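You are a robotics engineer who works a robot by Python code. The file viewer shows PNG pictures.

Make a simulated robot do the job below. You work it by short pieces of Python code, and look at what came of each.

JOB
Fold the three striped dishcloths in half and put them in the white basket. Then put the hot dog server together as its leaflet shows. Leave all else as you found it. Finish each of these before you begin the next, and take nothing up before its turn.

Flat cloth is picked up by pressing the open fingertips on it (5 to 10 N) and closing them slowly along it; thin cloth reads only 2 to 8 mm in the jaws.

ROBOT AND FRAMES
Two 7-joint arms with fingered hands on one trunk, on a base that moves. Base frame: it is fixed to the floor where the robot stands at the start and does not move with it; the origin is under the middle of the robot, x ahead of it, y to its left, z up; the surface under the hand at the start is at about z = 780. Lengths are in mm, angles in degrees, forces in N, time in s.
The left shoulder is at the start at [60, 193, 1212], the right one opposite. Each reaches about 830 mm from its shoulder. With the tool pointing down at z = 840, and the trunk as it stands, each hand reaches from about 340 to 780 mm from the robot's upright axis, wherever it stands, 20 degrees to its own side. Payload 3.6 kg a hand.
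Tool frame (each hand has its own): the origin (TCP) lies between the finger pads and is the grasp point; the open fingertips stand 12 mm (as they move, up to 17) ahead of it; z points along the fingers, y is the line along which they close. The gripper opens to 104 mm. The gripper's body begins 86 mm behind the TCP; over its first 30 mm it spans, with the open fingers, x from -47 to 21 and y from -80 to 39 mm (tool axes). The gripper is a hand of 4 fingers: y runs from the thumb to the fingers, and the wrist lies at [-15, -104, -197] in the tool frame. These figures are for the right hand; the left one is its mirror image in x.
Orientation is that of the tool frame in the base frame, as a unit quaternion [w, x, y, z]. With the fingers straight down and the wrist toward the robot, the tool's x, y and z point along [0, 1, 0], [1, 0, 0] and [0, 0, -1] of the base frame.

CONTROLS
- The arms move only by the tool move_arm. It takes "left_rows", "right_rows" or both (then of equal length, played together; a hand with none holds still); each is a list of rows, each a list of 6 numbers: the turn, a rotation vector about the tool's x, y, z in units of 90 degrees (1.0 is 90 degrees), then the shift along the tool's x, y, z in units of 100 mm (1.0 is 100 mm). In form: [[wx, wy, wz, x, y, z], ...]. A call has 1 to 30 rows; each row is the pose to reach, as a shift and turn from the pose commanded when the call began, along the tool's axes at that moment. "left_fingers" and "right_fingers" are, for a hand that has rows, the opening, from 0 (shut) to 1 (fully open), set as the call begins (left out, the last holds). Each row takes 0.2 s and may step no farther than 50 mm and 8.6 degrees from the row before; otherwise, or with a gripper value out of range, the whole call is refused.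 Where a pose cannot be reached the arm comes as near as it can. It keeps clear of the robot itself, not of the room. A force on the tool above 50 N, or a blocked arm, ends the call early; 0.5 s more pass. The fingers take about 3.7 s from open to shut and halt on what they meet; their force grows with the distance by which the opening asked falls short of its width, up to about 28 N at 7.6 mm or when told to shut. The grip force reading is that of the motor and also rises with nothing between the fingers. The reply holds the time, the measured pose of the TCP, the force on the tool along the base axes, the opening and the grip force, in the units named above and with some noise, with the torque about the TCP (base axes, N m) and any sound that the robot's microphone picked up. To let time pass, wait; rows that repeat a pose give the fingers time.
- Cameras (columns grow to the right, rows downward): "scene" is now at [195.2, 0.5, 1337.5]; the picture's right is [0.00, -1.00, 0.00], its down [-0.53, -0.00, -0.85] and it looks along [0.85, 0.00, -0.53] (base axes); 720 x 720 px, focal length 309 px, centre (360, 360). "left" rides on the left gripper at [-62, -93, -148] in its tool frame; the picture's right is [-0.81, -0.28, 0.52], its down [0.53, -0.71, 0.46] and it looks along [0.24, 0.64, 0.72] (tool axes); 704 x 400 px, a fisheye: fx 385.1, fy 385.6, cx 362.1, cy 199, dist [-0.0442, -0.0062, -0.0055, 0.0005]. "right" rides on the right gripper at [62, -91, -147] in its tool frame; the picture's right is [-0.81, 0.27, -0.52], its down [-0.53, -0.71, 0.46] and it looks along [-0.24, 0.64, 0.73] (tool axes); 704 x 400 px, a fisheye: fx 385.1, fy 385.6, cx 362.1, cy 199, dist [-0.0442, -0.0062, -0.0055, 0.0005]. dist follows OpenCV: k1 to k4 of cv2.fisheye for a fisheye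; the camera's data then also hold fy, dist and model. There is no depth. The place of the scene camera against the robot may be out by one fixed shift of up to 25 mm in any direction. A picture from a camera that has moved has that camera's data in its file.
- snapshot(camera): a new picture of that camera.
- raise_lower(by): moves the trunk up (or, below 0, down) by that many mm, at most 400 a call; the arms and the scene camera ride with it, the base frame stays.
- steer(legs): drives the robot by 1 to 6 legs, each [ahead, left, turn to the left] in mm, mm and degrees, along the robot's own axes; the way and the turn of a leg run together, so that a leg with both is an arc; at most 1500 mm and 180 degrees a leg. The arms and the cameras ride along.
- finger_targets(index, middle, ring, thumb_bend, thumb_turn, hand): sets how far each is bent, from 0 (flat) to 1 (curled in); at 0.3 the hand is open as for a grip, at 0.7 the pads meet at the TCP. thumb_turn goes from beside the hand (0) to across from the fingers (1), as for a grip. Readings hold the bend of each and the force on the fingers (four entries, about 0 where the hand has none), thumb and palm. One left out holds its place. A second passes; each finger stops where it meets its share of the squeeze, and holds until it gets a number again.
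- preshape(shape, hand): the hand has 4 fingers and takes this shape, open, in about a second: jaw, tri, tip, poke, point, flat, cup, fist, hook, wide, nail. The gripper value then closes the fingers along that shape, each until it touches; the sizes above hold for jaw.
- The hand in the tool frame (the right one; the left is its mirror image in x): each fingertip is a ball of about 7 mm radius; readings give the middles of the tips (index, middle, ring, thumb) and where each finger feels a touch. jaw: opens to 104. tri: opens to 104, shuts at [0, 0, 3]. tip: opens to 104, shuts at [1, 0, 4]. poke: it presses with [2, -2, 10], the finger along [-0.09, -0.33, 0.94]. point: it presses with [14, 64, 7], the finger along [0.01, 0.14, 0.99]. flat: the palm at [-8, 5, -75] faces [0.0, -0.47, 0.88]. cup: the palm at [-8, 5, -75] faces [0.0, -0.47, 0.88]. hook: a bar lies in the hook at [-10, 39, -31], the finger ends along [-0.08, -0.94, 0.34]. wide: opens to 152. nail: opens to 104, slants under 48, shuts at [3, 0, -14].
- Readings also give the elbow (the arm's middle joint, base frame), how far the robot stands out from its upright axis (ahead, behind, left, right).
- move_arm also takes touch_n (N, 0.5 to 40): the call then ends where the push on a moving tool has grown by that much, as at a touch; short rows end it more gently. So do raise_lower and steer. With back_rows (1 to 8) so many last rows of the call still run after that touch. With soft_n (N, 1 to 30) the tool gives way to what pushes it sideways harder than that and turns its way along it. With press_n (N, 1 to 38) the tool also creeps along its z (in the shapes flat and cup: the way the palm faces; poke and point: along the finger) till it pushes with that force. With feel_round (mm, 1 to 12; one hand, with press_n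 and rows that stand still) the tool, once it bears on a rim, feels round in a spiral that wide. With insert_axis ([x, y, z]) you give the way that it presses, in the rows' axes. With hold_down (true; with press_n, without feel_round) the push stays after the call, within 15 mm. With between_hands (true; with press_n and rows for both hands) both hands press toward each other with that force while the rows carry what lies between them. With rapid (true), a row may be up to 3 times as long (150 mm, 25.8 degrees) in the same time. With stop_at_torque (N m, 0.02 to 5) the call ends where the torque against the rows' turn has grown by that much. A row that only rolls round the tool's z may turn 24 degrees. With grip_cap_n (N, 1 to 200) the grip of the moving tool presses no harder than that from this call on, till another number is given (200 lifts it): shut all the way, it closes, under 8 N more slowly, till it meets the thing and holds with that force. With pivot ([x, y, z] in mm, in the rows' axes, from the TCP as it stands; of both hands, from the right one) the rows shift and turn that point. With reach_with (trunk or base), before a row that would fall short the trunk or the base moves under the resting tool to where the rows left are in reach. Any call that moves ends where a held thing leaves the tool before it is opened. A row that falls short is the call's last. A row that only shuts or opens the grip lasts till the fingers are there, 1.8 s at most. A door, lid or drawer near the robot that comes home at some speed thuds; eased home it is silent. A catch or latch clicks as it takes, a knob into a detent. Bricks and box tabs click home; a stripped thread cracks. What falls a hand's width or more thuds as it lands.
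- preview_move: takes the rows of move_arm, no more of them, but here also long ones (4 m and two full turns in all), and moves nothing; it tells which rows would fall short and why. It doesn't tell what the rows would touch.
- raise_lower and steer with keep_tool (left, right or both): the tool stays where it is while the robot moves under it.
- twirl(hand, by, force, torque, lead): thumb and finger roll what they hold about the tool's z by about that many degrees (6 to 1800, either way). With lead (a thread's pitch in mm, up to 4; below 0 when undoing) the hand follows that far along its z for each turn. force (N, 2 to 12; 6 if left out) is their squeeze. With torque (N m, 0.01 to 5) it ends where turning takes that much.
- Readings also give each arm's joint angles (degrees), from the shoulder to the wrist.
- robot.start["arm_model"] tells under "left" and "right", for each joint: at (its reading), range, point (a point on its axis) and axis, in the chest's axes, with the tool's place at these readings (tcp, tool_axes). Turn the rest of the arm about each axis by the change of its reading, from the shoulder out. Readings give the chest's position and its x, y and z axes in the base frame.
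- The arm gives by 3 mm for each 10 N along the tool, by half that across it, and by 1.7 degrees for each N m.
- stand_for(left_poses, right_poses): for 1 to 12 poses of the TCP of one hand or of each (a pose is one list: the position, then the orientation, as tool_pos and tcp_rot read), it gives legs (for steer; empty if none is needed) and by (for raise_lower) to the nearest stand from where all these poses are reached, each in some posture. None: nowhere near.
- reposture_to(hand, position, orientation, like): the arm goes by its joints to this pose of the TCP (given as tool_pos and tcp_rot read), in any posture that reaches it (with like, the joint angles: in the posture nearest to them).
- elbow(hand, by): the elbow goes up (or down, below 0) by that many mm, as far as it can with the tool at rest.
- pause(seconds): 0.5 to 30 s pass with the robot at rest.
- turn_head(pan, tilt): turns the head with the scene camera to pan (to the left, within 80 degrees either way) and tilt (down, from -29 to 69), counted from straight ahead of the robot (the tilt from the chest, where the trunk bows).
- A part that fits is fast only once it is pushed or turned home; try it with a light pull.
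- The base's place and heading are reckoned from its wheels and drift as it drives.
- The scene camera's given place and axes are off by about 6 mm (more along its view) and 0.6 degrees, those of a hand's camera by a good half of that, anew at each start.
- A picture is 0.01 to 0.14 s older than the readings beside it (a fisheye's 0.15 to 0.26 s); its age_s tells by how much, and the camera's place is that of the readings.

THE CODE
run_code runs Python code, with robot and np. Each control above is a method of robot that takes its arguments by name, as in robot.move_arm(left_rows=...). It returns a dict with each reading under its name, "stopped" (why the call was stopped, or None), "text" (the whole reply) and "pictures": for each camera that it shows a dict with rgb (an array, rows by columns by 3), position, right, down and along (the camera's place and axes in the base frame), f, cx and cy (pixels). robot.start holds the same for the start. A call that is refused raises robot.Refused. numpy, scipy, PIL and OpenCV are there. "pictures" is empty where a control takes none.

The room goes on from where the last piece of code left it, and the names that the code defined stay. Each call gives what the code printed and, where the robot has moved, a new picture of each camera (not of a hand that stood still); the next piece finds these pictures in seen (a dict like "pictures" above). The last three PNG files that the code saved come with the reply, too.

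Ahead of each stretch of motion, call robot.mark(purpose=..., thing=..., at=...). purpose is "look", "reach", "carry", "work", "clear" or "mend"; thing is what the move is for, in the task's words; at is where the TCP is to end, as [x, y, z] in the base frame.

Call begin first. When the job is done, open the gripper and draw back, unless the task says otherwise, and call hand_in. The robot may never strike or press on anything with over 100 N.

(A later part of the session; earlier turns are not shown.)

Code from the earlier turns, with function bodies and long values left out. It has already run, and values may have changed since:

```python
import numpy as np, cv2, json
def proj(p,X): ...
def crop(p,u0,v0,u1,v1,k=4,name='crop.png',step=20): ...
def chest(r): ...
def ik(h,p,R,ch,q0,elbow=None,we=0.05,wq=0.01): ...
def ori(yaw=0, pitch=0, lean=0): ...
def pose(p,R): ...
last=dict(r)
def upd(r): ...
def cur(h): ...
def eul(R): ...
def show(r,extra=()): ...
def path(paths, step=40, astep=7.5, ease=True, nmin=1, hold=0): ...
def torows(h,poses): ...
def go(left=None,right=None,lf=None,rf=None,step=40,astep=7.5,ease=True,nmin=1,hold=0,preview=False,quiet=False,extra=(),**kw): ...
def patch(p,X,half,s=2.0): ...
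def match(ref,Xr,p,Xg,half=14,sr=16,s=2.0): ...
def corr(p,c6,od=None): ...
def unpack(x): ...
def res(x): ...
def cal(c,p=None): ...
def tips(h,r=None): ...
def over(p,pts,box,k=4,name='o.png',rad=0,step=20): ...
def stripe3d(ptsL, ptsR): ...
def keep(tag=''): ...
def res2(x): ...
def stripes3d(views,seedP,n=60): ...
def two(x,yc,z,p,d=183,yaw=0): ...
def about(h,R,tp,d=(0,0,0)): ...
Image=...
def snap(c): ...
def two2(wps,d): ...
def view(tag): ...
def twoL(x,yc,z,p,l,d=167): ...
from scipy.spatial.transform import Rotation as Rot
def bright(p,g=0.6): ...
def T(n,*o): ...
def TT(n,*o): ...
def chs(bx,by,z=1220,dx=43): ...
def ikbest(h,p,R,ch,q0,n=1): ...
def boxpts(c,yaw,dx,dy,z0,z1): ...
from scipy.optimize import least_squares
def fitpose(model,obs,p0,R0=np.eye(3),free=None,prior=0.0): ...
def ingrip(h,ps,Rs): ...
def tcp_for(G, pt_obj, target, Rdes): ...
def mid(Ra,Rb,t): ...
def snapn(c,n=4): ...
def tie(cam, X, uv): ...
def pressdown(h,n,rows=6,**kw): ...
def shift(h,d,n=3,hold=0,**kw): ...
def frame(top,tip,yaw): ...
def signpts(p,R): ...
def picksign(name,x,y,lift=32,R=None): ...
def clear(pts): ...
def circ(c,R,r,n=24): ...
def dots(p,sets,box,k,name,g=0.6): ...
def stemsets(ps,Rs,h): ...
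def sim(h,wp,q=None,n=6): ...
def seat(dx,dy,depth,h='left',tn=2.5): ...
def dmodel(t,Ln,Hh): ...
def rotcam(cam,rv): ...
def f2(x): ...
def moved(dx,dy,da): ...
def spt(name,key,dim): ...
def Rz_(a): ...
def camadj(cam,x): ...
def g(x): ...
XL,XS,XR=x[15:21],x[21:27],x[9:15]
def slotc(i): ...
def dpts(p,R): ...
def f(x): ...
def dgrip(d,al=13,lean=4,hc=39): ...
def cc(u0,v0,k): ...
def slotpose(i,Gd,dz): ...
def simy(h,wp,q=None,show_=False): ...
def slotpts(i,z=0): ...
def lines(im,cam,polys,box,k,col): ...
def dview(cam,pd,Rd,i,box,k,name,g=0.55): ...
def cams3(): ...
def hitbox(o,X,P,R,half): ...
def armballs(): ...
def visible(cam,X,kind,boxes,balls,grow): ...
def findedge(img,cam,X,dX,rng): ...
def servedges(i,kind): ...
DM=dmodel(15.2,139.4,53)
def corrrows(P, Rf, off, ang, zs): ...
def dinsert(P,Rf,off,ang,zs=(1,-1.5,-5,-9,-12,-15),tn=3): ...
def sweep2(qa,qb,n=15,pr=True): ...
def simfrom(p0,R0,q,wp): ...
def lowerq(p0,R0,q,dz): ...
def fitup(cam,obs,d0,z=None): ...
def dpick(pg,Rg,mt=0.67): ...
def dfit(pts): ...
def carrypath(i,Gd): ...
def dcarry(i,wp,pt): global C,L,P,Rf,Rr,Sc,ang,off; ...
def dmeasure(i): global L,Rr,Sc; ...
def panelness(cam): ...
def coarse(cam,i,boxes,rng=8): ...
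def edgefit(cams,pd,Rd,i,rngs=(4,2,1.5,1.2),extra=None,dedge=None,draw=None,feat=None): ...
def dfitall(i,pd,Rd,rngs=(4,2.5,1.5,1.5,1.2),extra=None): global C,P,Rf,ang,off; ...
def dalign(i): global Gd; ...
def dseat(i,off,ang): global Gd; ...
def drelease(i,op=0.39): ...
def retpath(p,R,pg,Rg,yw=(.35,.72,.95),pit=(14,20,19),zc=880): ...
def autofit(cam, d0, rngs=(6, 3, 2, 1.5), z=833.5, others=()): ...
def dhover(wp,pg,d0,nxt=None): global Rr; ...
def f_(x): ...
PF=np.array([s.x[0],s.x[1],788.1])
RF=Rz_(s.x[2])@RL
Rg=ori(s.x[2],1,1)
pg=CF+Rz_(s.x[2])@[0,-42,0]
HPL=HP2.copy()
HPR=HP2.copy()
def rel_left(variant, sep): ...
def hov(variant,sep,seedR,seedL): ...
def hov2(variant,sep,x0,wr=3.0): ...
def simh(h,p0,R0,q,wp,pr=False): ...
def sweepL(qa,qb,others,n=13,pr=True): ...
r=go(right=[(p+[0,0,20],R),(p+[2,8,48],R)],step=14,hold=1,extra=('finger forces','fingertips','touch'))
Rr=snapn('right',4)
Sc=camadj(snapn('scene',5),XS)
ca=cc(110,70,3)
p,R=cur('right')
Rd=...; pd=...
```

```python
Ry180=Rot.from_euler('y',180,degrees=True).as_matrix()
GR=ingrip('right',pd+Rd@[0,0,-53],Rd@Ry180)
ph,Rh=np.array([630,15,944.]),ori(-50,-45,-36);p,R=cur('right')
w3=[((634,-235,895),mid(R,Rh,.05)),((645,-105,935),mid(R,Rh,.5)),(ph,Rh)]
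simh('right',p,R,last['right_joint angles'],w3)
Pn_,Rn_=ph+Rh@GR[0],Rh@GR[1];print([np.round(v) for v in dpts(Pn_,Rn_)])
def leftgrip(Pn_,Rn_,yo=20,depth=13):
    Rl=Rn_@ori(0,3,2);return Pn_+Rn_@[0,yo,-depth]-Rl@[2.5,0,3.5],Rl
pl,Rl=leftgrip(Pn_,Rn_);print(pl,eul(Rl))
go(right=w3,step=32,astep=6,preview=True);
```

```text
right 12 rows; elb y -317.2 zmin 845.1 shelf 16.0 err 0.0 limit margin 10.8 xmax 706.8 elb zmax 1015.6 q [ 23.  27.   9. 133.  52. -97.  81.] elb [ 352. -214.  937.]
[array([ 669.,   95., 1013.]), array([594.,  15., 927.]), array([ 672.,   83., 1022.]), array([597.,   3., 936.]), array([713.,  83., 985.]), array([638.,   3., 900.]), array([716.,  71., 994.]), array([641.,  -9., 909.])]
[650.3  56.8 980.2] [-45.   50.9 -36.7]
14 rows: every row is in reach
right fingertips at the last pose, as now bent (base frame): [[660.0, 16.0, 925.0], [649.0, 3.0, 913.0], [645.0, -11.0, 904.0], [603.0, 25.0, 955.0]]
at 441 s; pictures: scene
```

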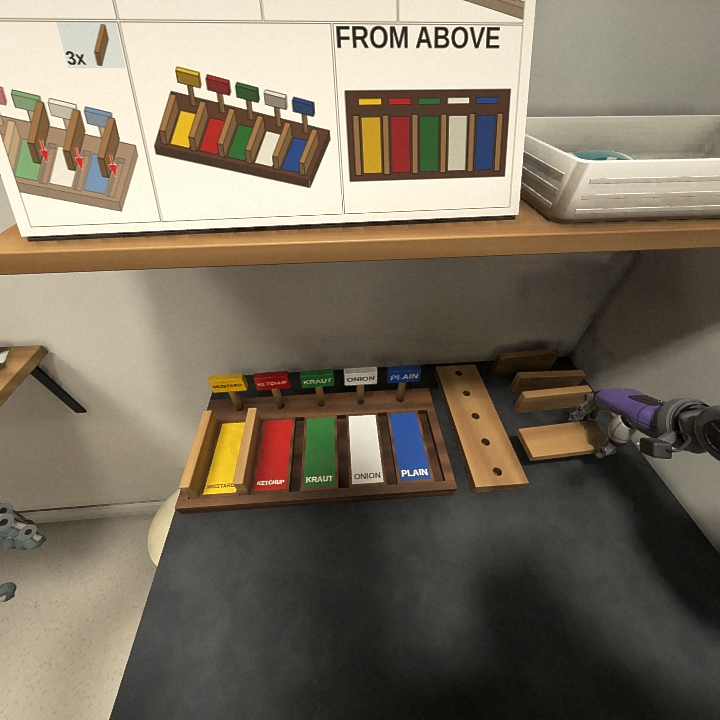

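```python
w3=[((632,-235,888),mid(R,Rh,.05)),((634,-105,922),mid(R,Rh,.5)),(ph,Rh)]
simh('right',p,R,last['right_joint angles'],w3)
robot.mark(purpose='mend',thing='divider',at=[float(v) for v in ph])
r=go(right=w3,step=26,astep=5,hold=1,extra=('finger forces',))
Rr,L,Sc=cams3();p,R=cur('right');Pn_,Rn_=p+R@GR[0],R@GR[1]
over(bright(Rr,0.5),dpts(Pn_,Rn_),(110,70,450,370),3,'a.png')
uv=proj(Sc,Pn_).astype(int);over(bright(Sc,0.6),dpts(Pn_,Rn_),(uv[0]-90,uv[1]-90,uv[0]+90,uv[1]+90),5,'b.png');print([np.round(proj(L,v)) for v in dpts(Pn_,Rn_)])
```

```text
right 12 rows; elb y -313.6 zmin 843.7 shelf 29.0 err 0.0 limit margin 10.8 xmax 695.8 elb zmax 1014.5 q [ 24.  25.  10. 133.  51. -98.  80.] elb [ 351. -207.  933.]
t 444.5 stopped None | base [200.6, 104.6, 11.7] chest [241.2, 108.1, 1221.4] out [450.0, 260.0, 520.0, 400.0]
  left [486.3, 471.8, 934.9] ypl [-7.7  9.8 24. ] F [0.4, -0.2, 0.2] w 27.4 g 0.0 elb [90.0, 508.0, 1018.0] q [-6, 44, 36, 124, 86, -66, -8]
      finger forces [0.1, 0.1, 0.1, 0.0, 0.1, 0.0]
  right [629.2, 14.6, 944.7] ypl [-49.9 -45.3 -36.1] F [-1.4, 1.6, -2.1] w 50.4 g 14.5 elb [351.0, -210.0, 935.0] q [23, 26, 10, 133, 52, -98, 80]
      finger forces [5.5, 9.9, 0.0, 0.1, 14.8, 0.1]
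  * right_touch [[8.5, 31.4, 4.9], [-12.2, 32.1, 6.1], None, [-3.1, -23.5, 5.3]]
  * right joints allow a turn about the tool's z of [90.0, -240.0]
[array([607., -24.]), array([677.,  58.]), array([611., -30.]), array([680.,  50.]), array([587., -12.]), array([655.,  62.]), array([591., -19.]), array([658.,  54.])]
at 445 s; pictures: scene, right, a.png, b.png
```

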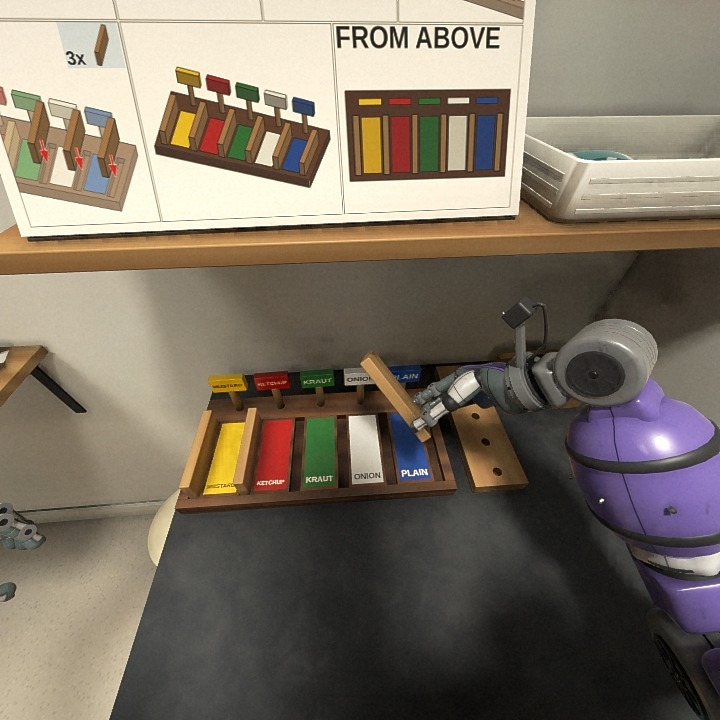

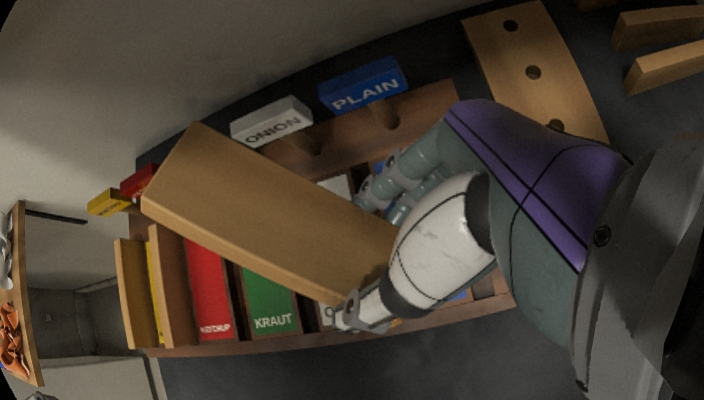

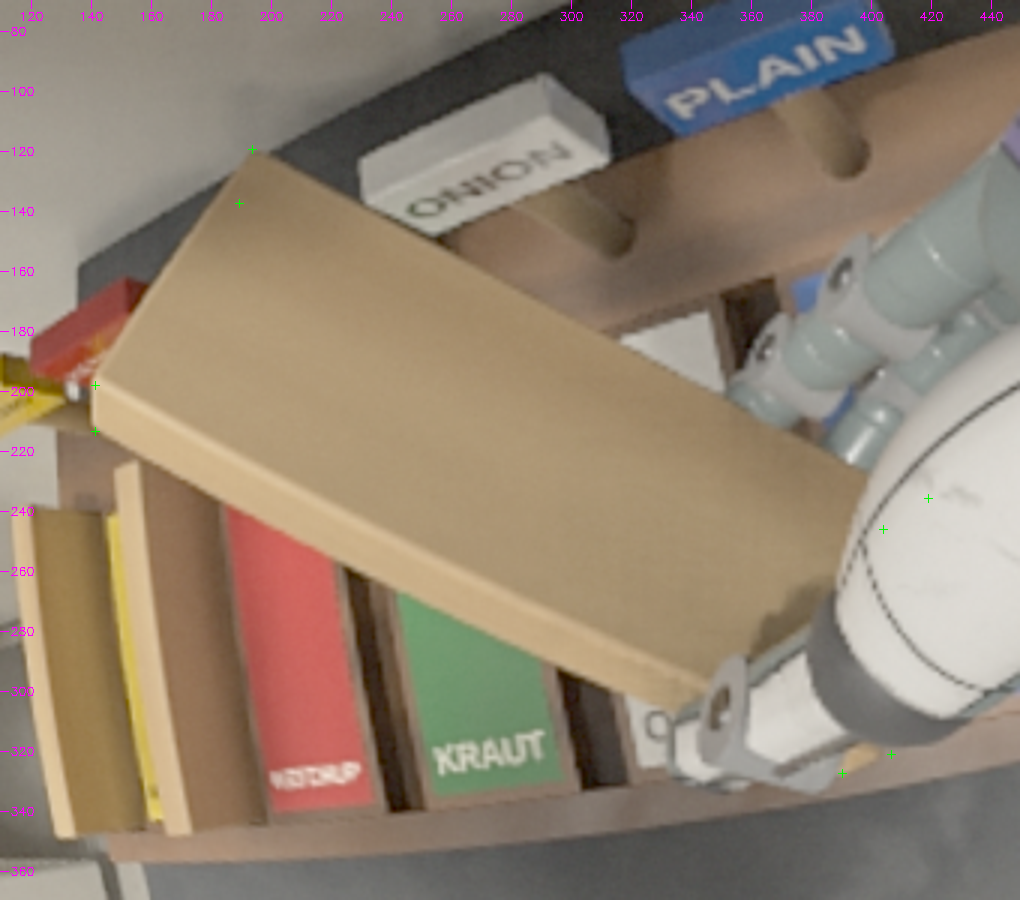

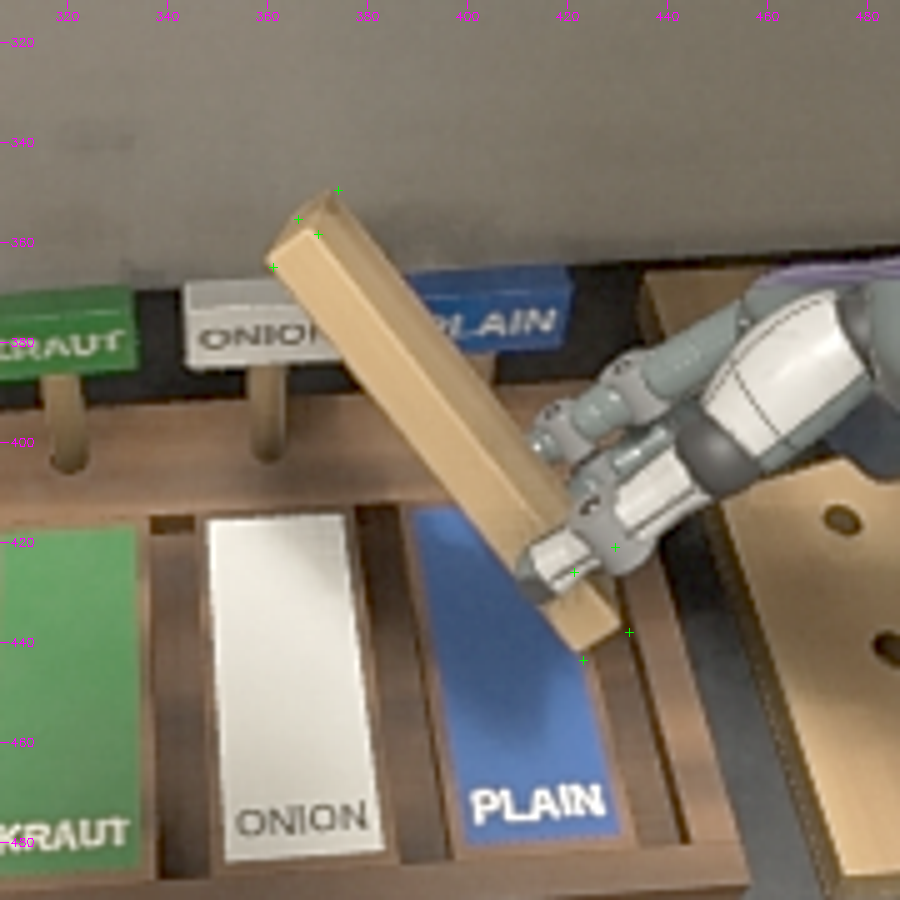

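```python
pl,Rl=leftgrip(Pn_,Rn_);p,R=cur('right');ch=chest(last)
oth=np.vstack([np.c_[HPR[:,:3]@R.T+p,HPR[:,3]],[[*(Pn_+Rn_@[0,y_,z_]),9] for y_ in np.linspace(-65,65,8) for z_ in (-7,-26,-46)]])
pp=pl-Rl[:,2]*65
qp,e1,e2,pts=ik('left',pp,Rl,ch,np.array([42,15,-45,119,26,-44,-39.]),elbow=np.array([330,420,945]),we=0.02);print(np.round(pp),np.round(qp),e1,np.round(pts[3]))
sweepL(last['left_joint angles'],qp,oth)
ql=simh('left',pp,Rl,qp,[(pl-Rl[:,2]*30,Rl),(pl,Rl)])
A=HPL[:,:3]@Rl.T+pl;D=np.linalg.norm(A[:,None]-oth[None,:15,:3],axis=2)-HPL[:,3][:,None]-oth[None,:15,3];print('hand gap',D.min(),np.unravel_index(D.argmin(),D.shape))
```

```text
[ 596.   74. 1014.] [ 41.  29. -57. 137.  -0. -35.  -6.] 0.02277616987047079 [294. 447. 946.]
[486. 472. 935.] [-8. 10. 24.] zmin,signs,other,shelf [919. 251. 398. 223.] [  90.  508. 1018.]
[506. 451. 916.] [-10.  11.  21.] zmin,signs,other,shelf [900. 222. 374. 212.] [ 104.  504. 1005.]
[526. 428. 903.] [-12.  12.  17.] zmin,signs,other,shelf [886. 193. 345. 202.] [118. 499. 993.]
[546. 401. 894.] [-16.  15.  13.] zmin,signs,other,shelf [876. 166. 313. 192.] [134. 494. 982.]
[566. 372. 891.] [-19.  17.   9.] zmin,signs,other,shelf [872. 138. 278. 184.] [150. 489. 973.]
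[584. 340. 893.] [-23.  20.   5.] zmin,signs,other,shelf [872. 117. 240. 177.] [167. 483. 964.]
[600. 306. 900.] [-26.  24.  -0.] zmin,signs,other,shelf [877. 104. 199. 170.] [185. 478. 958.]
[613. 269. 912.] [-30.  27.  -6.] zmin,signs,other,shelf [888.  98. 157. 165.] [202. 473. 952.]
[622. 231. 927.] [-34.  31. -11.] zmin,signs,other,shelf [902.  98. 114. 162.] [221. 467. 948.]
[625. 192. 946.] [-37.  36. -17.] zmin,signs,other,shelf [920. 109.  74. 161.] [239. 462. 945.]
[622. 152. 968.] [-40.  40. -24.] zmin,signs,other,shelf [941. 129.  42. 162.] [257. 457. 944.]
[613. 113. 991.] [-43.  45. -30.] zmin,signs,other,shelf [963. 153.  25. 167.] [276. 452. 944.]
[ 596.   74. 1014.] [-45.  51. -37.] zmin,signs,other,shelf [967. 174.  40. 174.] [294. 447. 946.]
min [872.  98.  25. 161.]
left 3 rows; elb y 425.5 zmin 934.3 shelf 154.0 err 0.0 limit margin 10.6 xmax 677.0 elb zmax 945.1 q [ 46.  24. -58. 123.   1. -27.  -7.] elb [321. 426. 944.]
hand gap 23.514356996640686 (np.int64(6), np.int64(9))
at 445 s; pictures: none, as the robot has not moved
```

```python
p0,R0=cur('left');wl=[((520,440,990),ori(-12,16,17))]
qa=simh('left',p0,R0,last['left_joint angles'],wl);sweepL(qa,qp,oth,pr=False)
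def quat(R): q_=Rot.from_matrix(R).as_quat();return [float(q_[3]),*map(float,q_[:3])]
robot.mark(purpose='mend',thing='divider',at=[float(v) for v in np.round(pl)])
r=go(left=wl,lf=0.34,grip_cap_n=24,quiet=True,step=30);print(r['stopped'],r['left_joint angles'])
sweepL(r['left_joint angles'],qp,oth,pr=False)
r=upd(robot.reposture_to(hand='left',position=[float(v) for v in pp],orientation=quat(Rl),like=[float(v) for v in qp]));show(r,('finger forces',))
Rr=snapn('right',3);L=snapn('left',4);Sc=camadj(snapn('scene',3),XS);p,R=cur('right');Pn_,Rn_=p+R@GR[0],R@GR[1]
over(bright(L,0.5),dpts(Pn_,Rn_),(260,130,560,400),4,'a.png');
```

```text
left 3 rows; elb y 512.5 zmin 933.9 shelf 192.0 err 0.0 limit margin 10.6 xmax 574.9 elb zmax 1024.6 q [  0.  48.  33. 133.  80. -64.   1.] elb [ 116.  528. 1025.]
min [919. 111.  29. 155.]
None [-0.2, 48.6, 33.1, 133.4, 80.4, -63.7, 1.0]
min [918. 111.  29. 155.]
t 449.1 stopped None | base [200.6, 104.6, 11.7] chest [241.2, 108.2, 1221.4] out [450.0, 260.0, 420.0, 400.0]
  left [596.2, 74.7, 1014.2] ypl [-44.8  50.9 -37. ] F [0.4, -0.1, 0.0] w 34.2 g 0.1 elb [340.0, 485.0, 990.0] q [57, 35, -72, 137, -18, -37, 20]
      finger forces [0.1, 0.0, 0.1, 0.1, 0.0, 0.1]
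  right [629.1, 14.4, 944.4] ypl [-49.9 -45.3 -36.1] F [-1.3, 1.4, -2.0] w 50.4 g 15.3 elb [351.0, -211.0, 935.0] q [23, 26, 10, 133, 52, -98, 80]
      finger forces [5.4, 9.8, 0.0, 0.1, 14.8, 0.0]
  * right_touch [[9.3, 30.8, 4.8], [-12.4, 31.7, 5.9], None, [-3.4, -24.4, 6.0]]
at 449 s; pictures: scene, left, a.png
```

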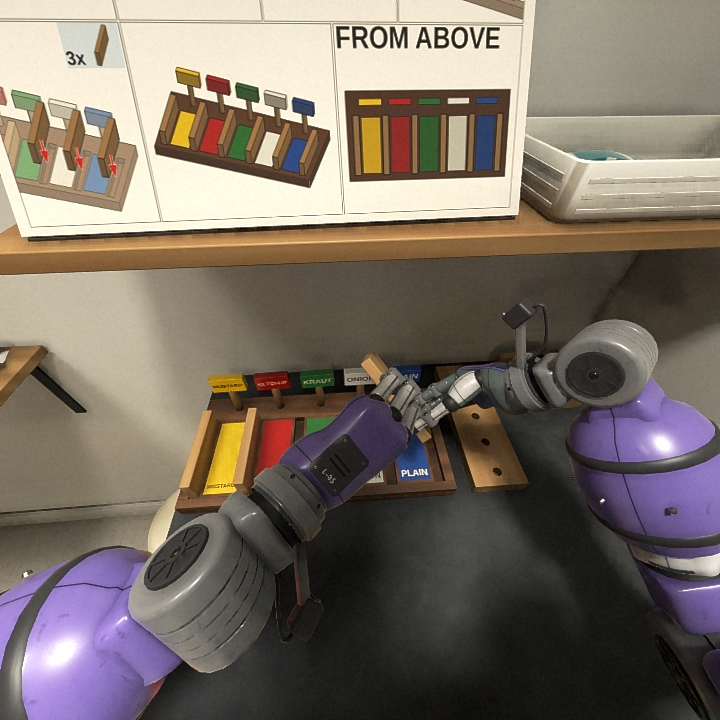

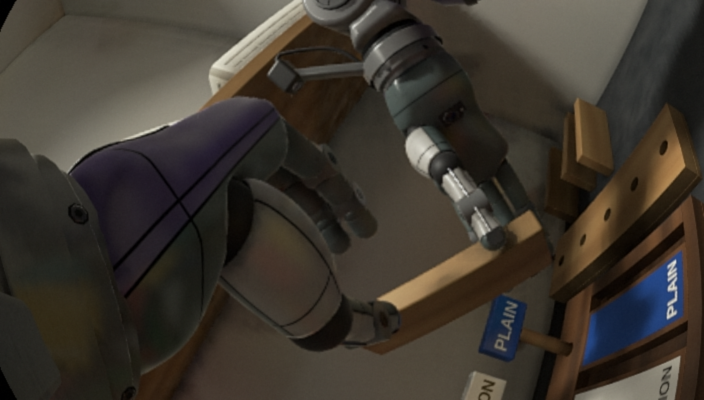

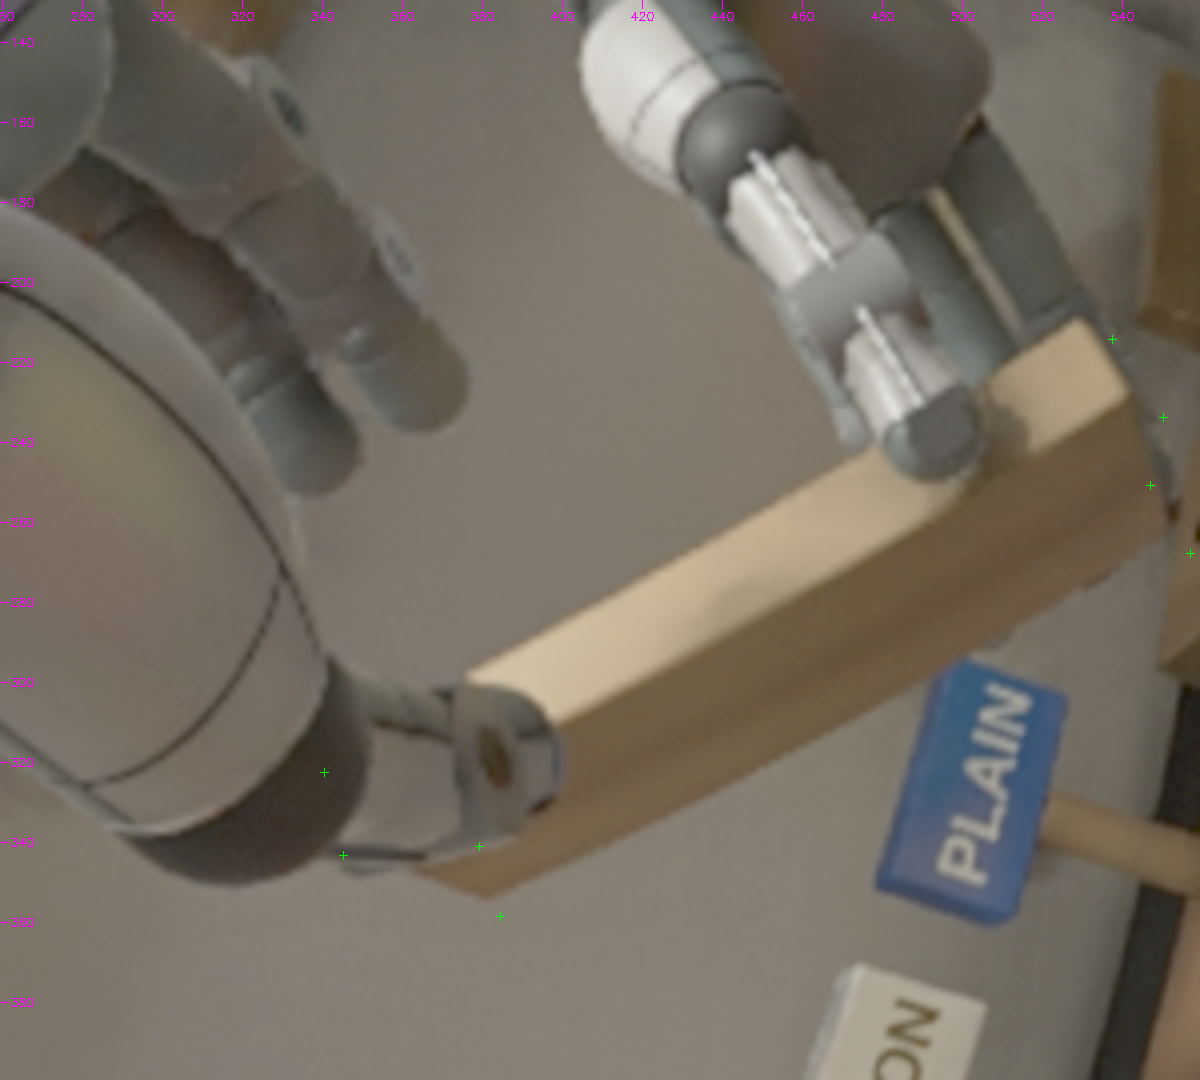

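```python
cl=cc(260,130,4)
obs=[('tbr',cl(1082,317)),('tfr',cl(1130,392)),('bfr',cl(1172,525)),('bfl',cl(486,899))]
def f_(x):
    Rx=Rot.from_rotvec(x[3:]).as_matrix()@Rn_
    return np.r_[np.concatenate([proj(L,Pn_+x[:3]+Rx@DM[k])-np.array(uv) for k,uv in obs]),x[:3]*.15,x[3:]*40]
s=least_squares(f_,np.zeros(6));print('shift local',Rn_.T@s.x[:3],np.degrees(Rn_.T@s.x[3:]),np.round(s.fun,1))
P2,R2=Pn_+s.x[:3],Rot.from_rotvec(s.x[3:]).as_matrix()@Rn_
pl,Rl=leftgrip(P2,R2,yo=19);print(pl,eul(Rl))
r=go(left=[(pl-Rl[:,2]*30,Rl),(pl,Rl)],step=16,hold=1,extra=('finger forces',))
L=snapn('left',4);Rr=snapn('right',3)
over(bright(L,0.5),dpts(P2,R2),(240,120,540,390),4,'a.png');Image.fromarray(bright(Rr)['rgb']).save('b.png')
```

```text
shift local [4.  2.4 2.2] [-1.2 -0.6  0.3] [-0.2 -0.6  0.5  0.  -0.5  0.7  0.2 -0.1  0.  -0.2  0.7 -0.5  0.4 -0.7]
[649.   54.2 984.8] [-45.8  50.7 -35.8]
t 450.5 stopped None | base [200.6, 104.6, 11.7] chest [241.2, 108.2, 1221.4] out [460.0, 260.0, 390.0, 400.0]
  left [649.4, 54.2, 983.7] ypl [-45.8  50.5 -35.6] F [0.2, -0.2, -0.2] w 34.2 g 0.2 elb [364.0, 459.0, 984.0] q [59, 29, -71, 123, -16, -28, 21]
      finger forces [0.0, 0.0, 0.0, 0.1, 0.0, 0.1]
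  right [629.3, 14.4, 944.6] ypl [-49.9 -45.3 -36.1] F [-1.3, 1.6, -2.0] w 50.4 g 15.3 elb [351.0, -211.0, 935.0] q [23, 26, 10, 133, 52, -98, 80]
      finger forces [5.4, 9.8, 0.0, 0.0, 14.8, 0.1]
  * right_touch [[8.5, 30.4, 4.5], [-12.1, 31.9, 5.4], None, [-3.0, -24.4, 6.6]]
  * left joints allow a turn about the tool's z of [110.0, -50.0]
at 451 s; pictures: scene, left, a.png, b.png
```

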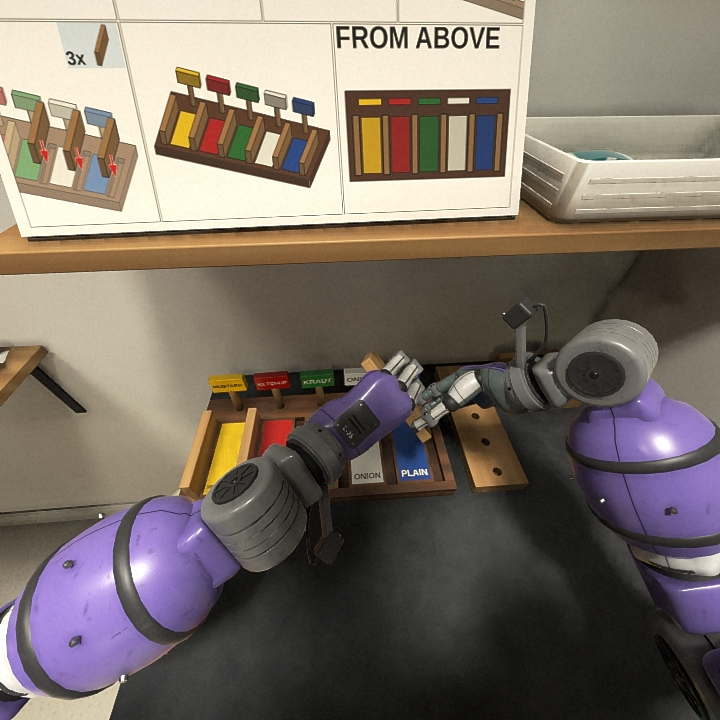

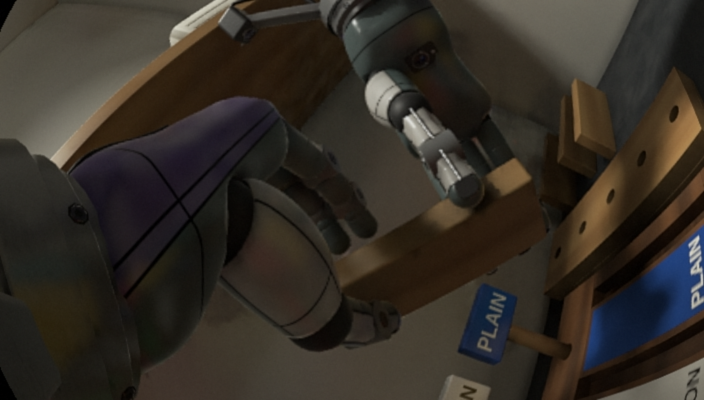

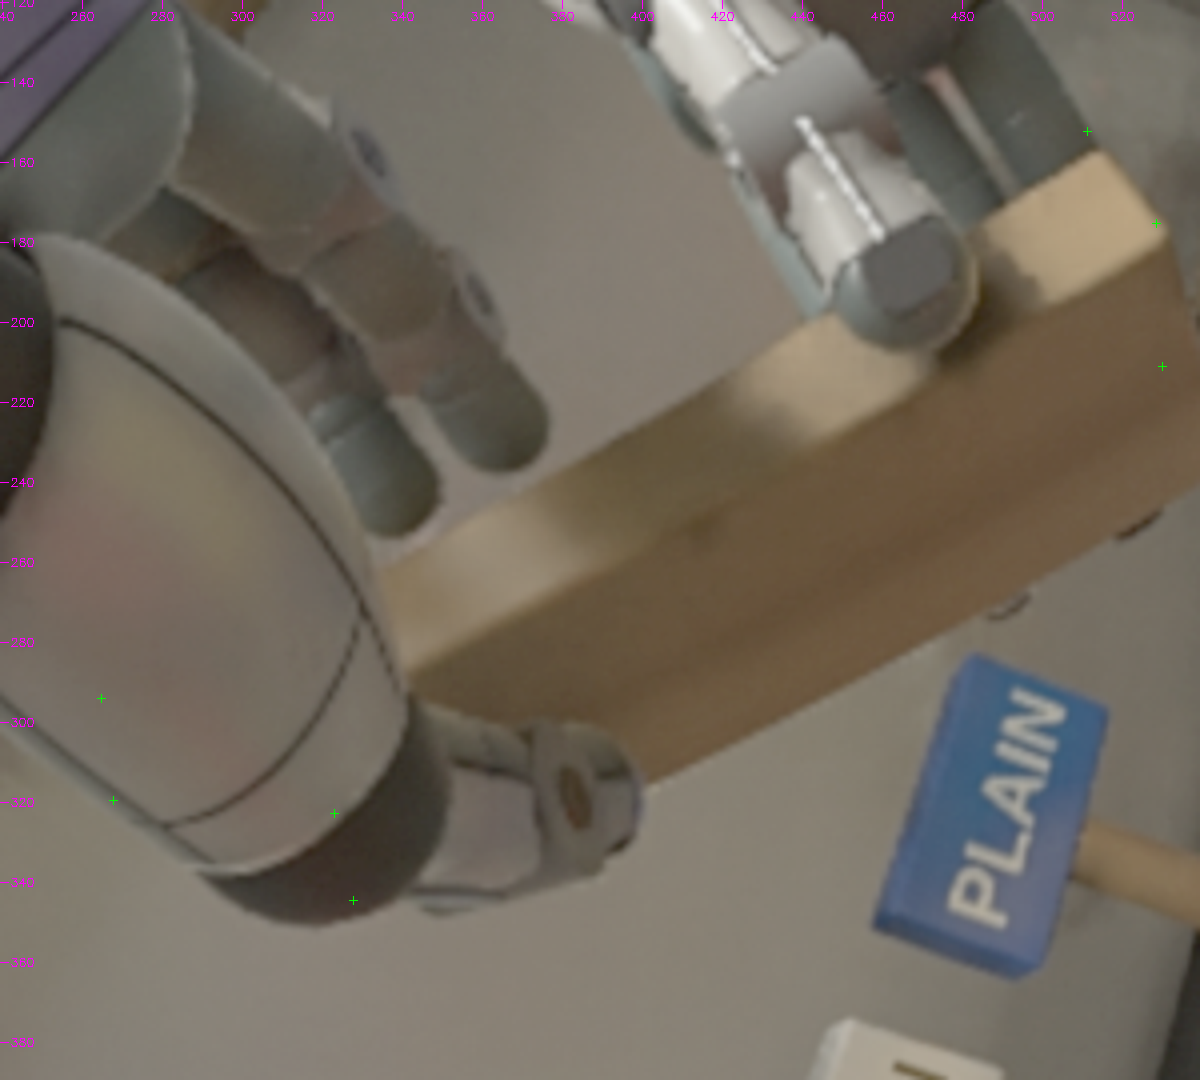

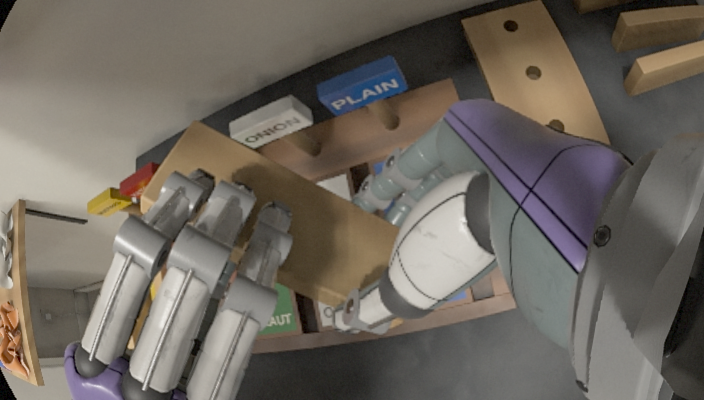

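```python
cl=cc(240,120,4);ca=cc(110,70,3)
obs=[('tbr',cl(1103,146)),('tfr',cl(1168,236)),('bfr',(548,233))]
def f_(x):
    Rx=Rot.from_rotvec(x[3:]).as_matrix()@Rn_
    return np.r_[np.concatenate([proj(L,Pn_+x[:3]+Rx@DM[k])-np.array(uv) for k,uv in obs]),x[:3]*.25,x[3:]*60]
s=least_squares(f_,np.zeros(6));print('shift local',Rn_.T@s.x[:3],np.degrees(Rn_.T@s.x[3:]),np.round(s.fun,1))
P2,R2=Pn_+s.x[:3],Rot.from_rotvec(s.x[3:]).as_matrix()@Rn_
p,R=cur('left');tp=[p+R@np.array(t) for t in last['left_fingertips']]
print([np.round(R2.T@(t-P2),1) for t in tp]);print([np.round(Rn_.T@(t-Pn_),1) for t in tp])
over(bright(Rr,0.5),tp,(120,110,400,340),4,'a.png',rad=7);
```

```text
shift local [ 3.5  1.2 -1.1] [-1.7 -0.   0.3] [ 0.  -0.3  0.8 -0.2 -0.9  0.7  0.5 -0.6  0.6 -0.6  1.4 -0.9]
[array([24.7, 10.9, -8.7]), array([25. , 29. , -9.3]), array([24.4, 44. , -6. ]), array([-25.9,  17.3, -11.6])]
[array([ 28.1,  12. , -10.1]), array([ 28.3,  30.1, -11.2]), array([27.6, 45.2, -8.4]), array([-22.5,  18.1, -13.3])]
at 451 s; pictures: a.png
```

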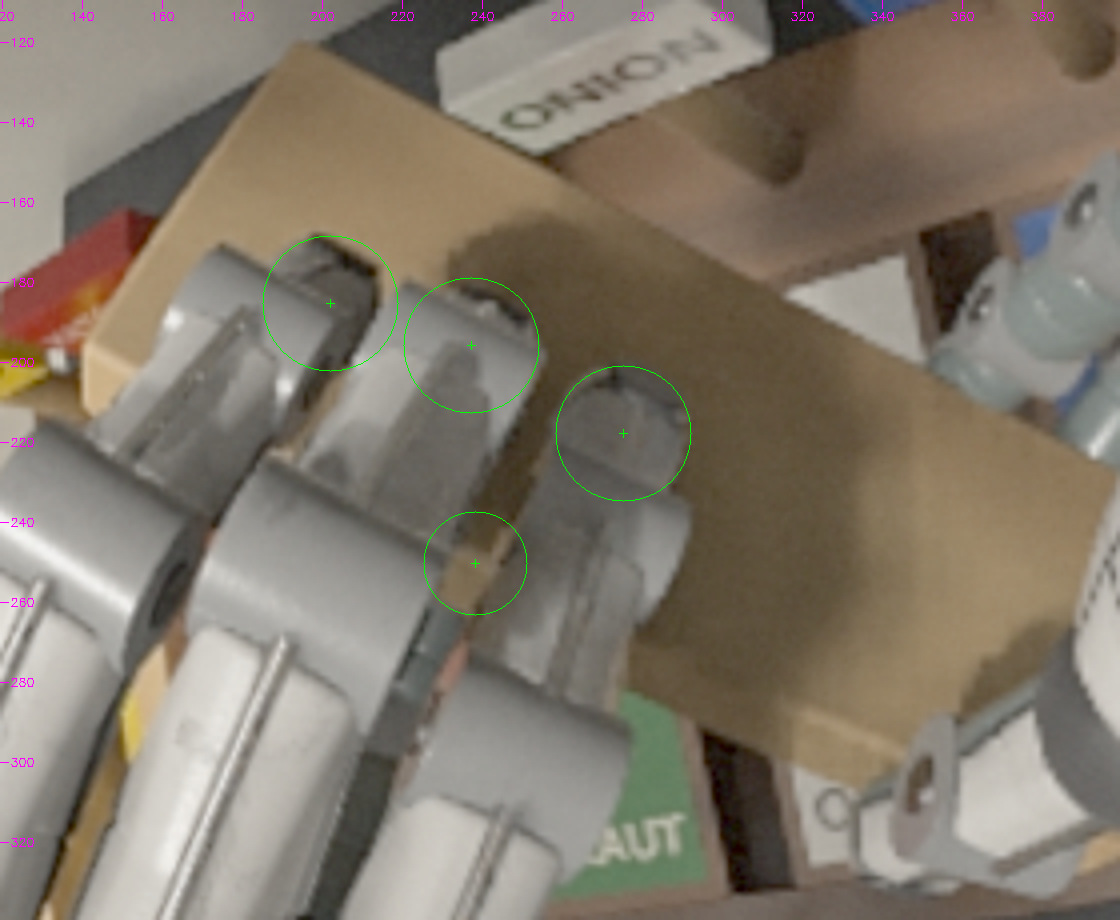

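```python
p,R=cur('left');shift('left',R[:,2]*3,1)
r=upd(robot.finger_targets(index=0.8,middle=0.68,thumb_bend=0.8,hand='left'));print(r['left_force'],r['left_finger forces'],r['left_bend'],r['left_fingertips'],r['left_width'],r['right_force'],r['right_finger forces'])
p,R=cur('right');print(R)
pw,Rw=np.array([590,-70,890.]),ori(40,14,-10)
wr=[(p-R[:,2]*20-R[:,0]*8,R),(p-R[:,2]*28-R[:,0]*35+[0,-15,0],mid(R,Rw,.08)),((600,-60,905),mid(R,Rw,.6)),(pw,Rw)]
print([np.round(w_[0]) for w_ in wr]);simh('right',p,R,last['right_joint angles'],wr,pr=True);
```

```text
t 451.1 None pos [651.6, 52.7, 982.8] F [0.4, -0.4, -0.1] M [0.0, 0.0, 0.02] w 34.2 ff [0.1, 0.1, 0.1, 0.1, 0.1, 0.0] {}
[0.1, 1.8, -0.2] [8.9, 7.4, 0.0, 0.0, 18.9, 0.0] [0.65, 0.61, 0.57, 0.66, 1.0] [[-6.1, 15.1, 3.1], [11.9, 16.9, 7.0], [26.6, 24.6, -0.1], [-0.8, -10.7, 1.8]] 10.4 [-1.3, -0.4, -0.5] [5.5, 9.7, 0.0, 0.1, 15.1, 0.0]
[[ 0.6  0.8 -0.1]
 [ 0.5 -0.3  0.8]
 [ 0.6 -0.6 -0.6]]
[array([627.,  -7., 952.]), array([612., -42., 940.]), array([600, -60, 905]), array([590., -70., 890.])]
[627.  -6. 952.] [ 22.  28.  14. 133.  56. -99.  79.] [ 347. -220.  939.]
[613. -41. 942.] [ 15.  29.  22. 133.  59. -96.  68.] [ 315. -236.  944.]
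[609. -47. 934.] [ 13.  29.  23. 133.  60. -92.  60.] [ 304. -240.  946.]
[606. -51. 927.] [ 11.  29.  23. 133.  59. -89.  53.] [ 295. -244.  948.]
[605. -54. 921.] [  9.  30.  23. 133.  59. -86.  45.] [ 288. -247.  951.]
[603. -56. 916.] [  7.  30.  23. 133.  59. -83.  38.] [ 281. -250.  953.]
[602. -57. 911.] [  6.  31.  23. 134.  60. -80.  31.] [ 275. -253.  955.]
[601. -59. 907.] [  4.  31.  23. 134.  60. -77.  24.] [ 269. -257.  958.]
[599. -61. 903.] [  2.  31.  23. 134.  61. -74.  17.] [ 262. -260.  961.]
[597. -63. 900.] [  1.  32.  23. 134.  62. -72.   9.] [ 255. -263.  965.]
[595. -65. 896.] [ -1.  32.  24. 134.  63. -69.   2.] [ 249. -266.  968.]
[593. -67. 893.] [ -3.  33.  24. 134.  65. -66.  -6.] [ 242. -270.  972.]
[591. -69. 891.] [ -5.  33.  24. 134.  66. -64. -14.] [ 236. -273.  977.]
[590. -70. 890.] [ -5.  33.  24. 134.  67. -63. -18.] [ 234. -274.  978.]
right 14 rows; elb y -274.4 zmin 870.6 shelf 34.0 err 0.0 limit margin 10.1 xmax 683.1 elb zmax 978.5 q [ -5.  33.  24. 134.  67. -63. -18.] elb [ 234. -274.  978.]
at 452 s; pictures: scene, left
```

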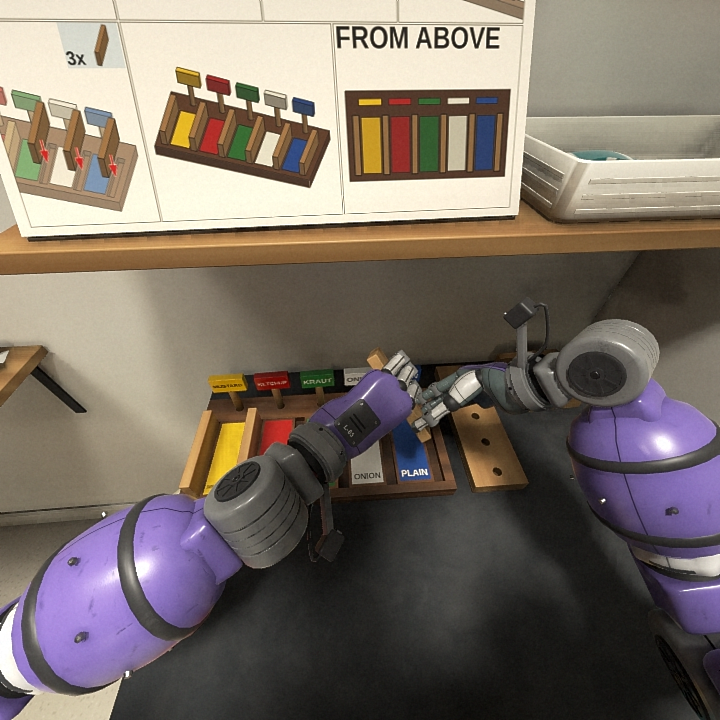

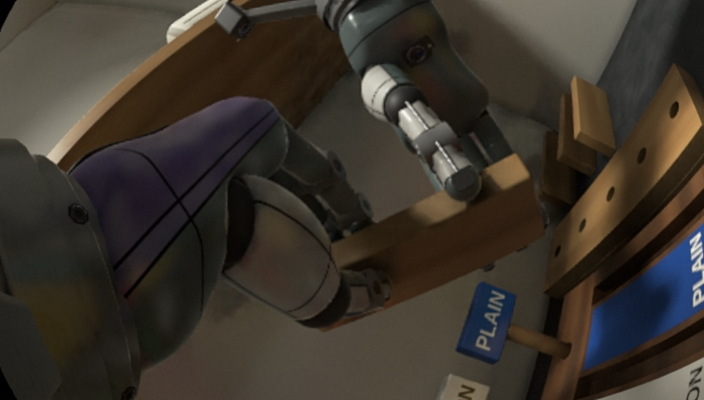

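```python
robot.mark(purpose='mend',thing='divider',at=[590,-95,895])
r=shift('right',(0,0,0),1,1,right_fingers=0.64);print(r['left_finger forces'],r['left_force'])
p,R=cur('right');pw=np.array([590,-95,895.])
wr=[(p-R[:,2]*20-R[:,0]*6,R),(p-R[:,2]*40-R[:,0]*28+[0,-20,0],mid(R,Rw,.06)),((600,-88,912),mid(R,Rw,.55)),(pw,Rw)]
r=go(right=wr,step=30,astep=7,extra=('finger forces',))
L=snapn('left',4);Sc=camadj(snapn('scene',4),XS)
over(bright(L,0.5),dpts(P2,R2),(280,130,580,370),4,'a.png');over(bright(Sc,0.6),dpts(P2,R2),(340,325,460,460),7,'b.png');
```

```text
t 453.0 None pos [629.1, 14.1, 944.4] F [-1.5, 0.5, -3.3] M [-0.12, -0.24, -0.24] w 44.0 ff [5.1, 12.3, 0.5, 0.0, 16.4, 0.1] {'right_mean force': [-2.15, 0.63, -1.05], 'right_touch': [[6.2, 25.8, 4.1], [-11.0, 25.8, 6.3], [-26.4, 26.9, 1.3], [-1.3, -29.2, 3.4]]}
[10.4, 8.1, 0.0, 0.0, 19.2, 0.1] [0.0, 0.7, 1.1]
t 454.3 stopped stopped in row 5 (right hand): the held thing left the tool; the commanded pose is now the measured one | base [200.6, 104.6, 11.7] chest [241.0, 108.1, 1221.4] out [460.0, 260.0, 380.0, 460.0]
  left [651.6, 53.0, 982.5] ypl [-45.8  50.5 -35.6] F [0.1, -0.2, -0.2] w 10.9 g 18.5 elb [365.0, 457.0, 984.0] q [59, 28, -71, 122, -16, -28, 21]
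      finger forces [11.3, 6.8, 0.0, 0.0, 18.6, 0.0]
  right [611.7, -66.1, 944.7] ypl [-31.4 -31.7 -38.6] F [-1.3, 1.6, -0.7] w 62.4 g 0.1 elb [307.0, -253.0, 954.0] q [12, 32, 26, 132, 63, -93, 57]
      finger forces [0.0, 0.0, 0.0, 0.0, 0.0, 0.0]
  * left_touch [[-7.6, 16.4, 3.0], [11.3, 11.0, 6.1], None, [-5.7, -2.2, 2.1]]
  * right joints allow a turn about the tool's z of [120.0, -220.0]
  * stopped in row 5 (right hand) the held thing left the tool; the commanded pose is now the measured one
at 454 s; pictures: scene, right, a.png, b.png
```

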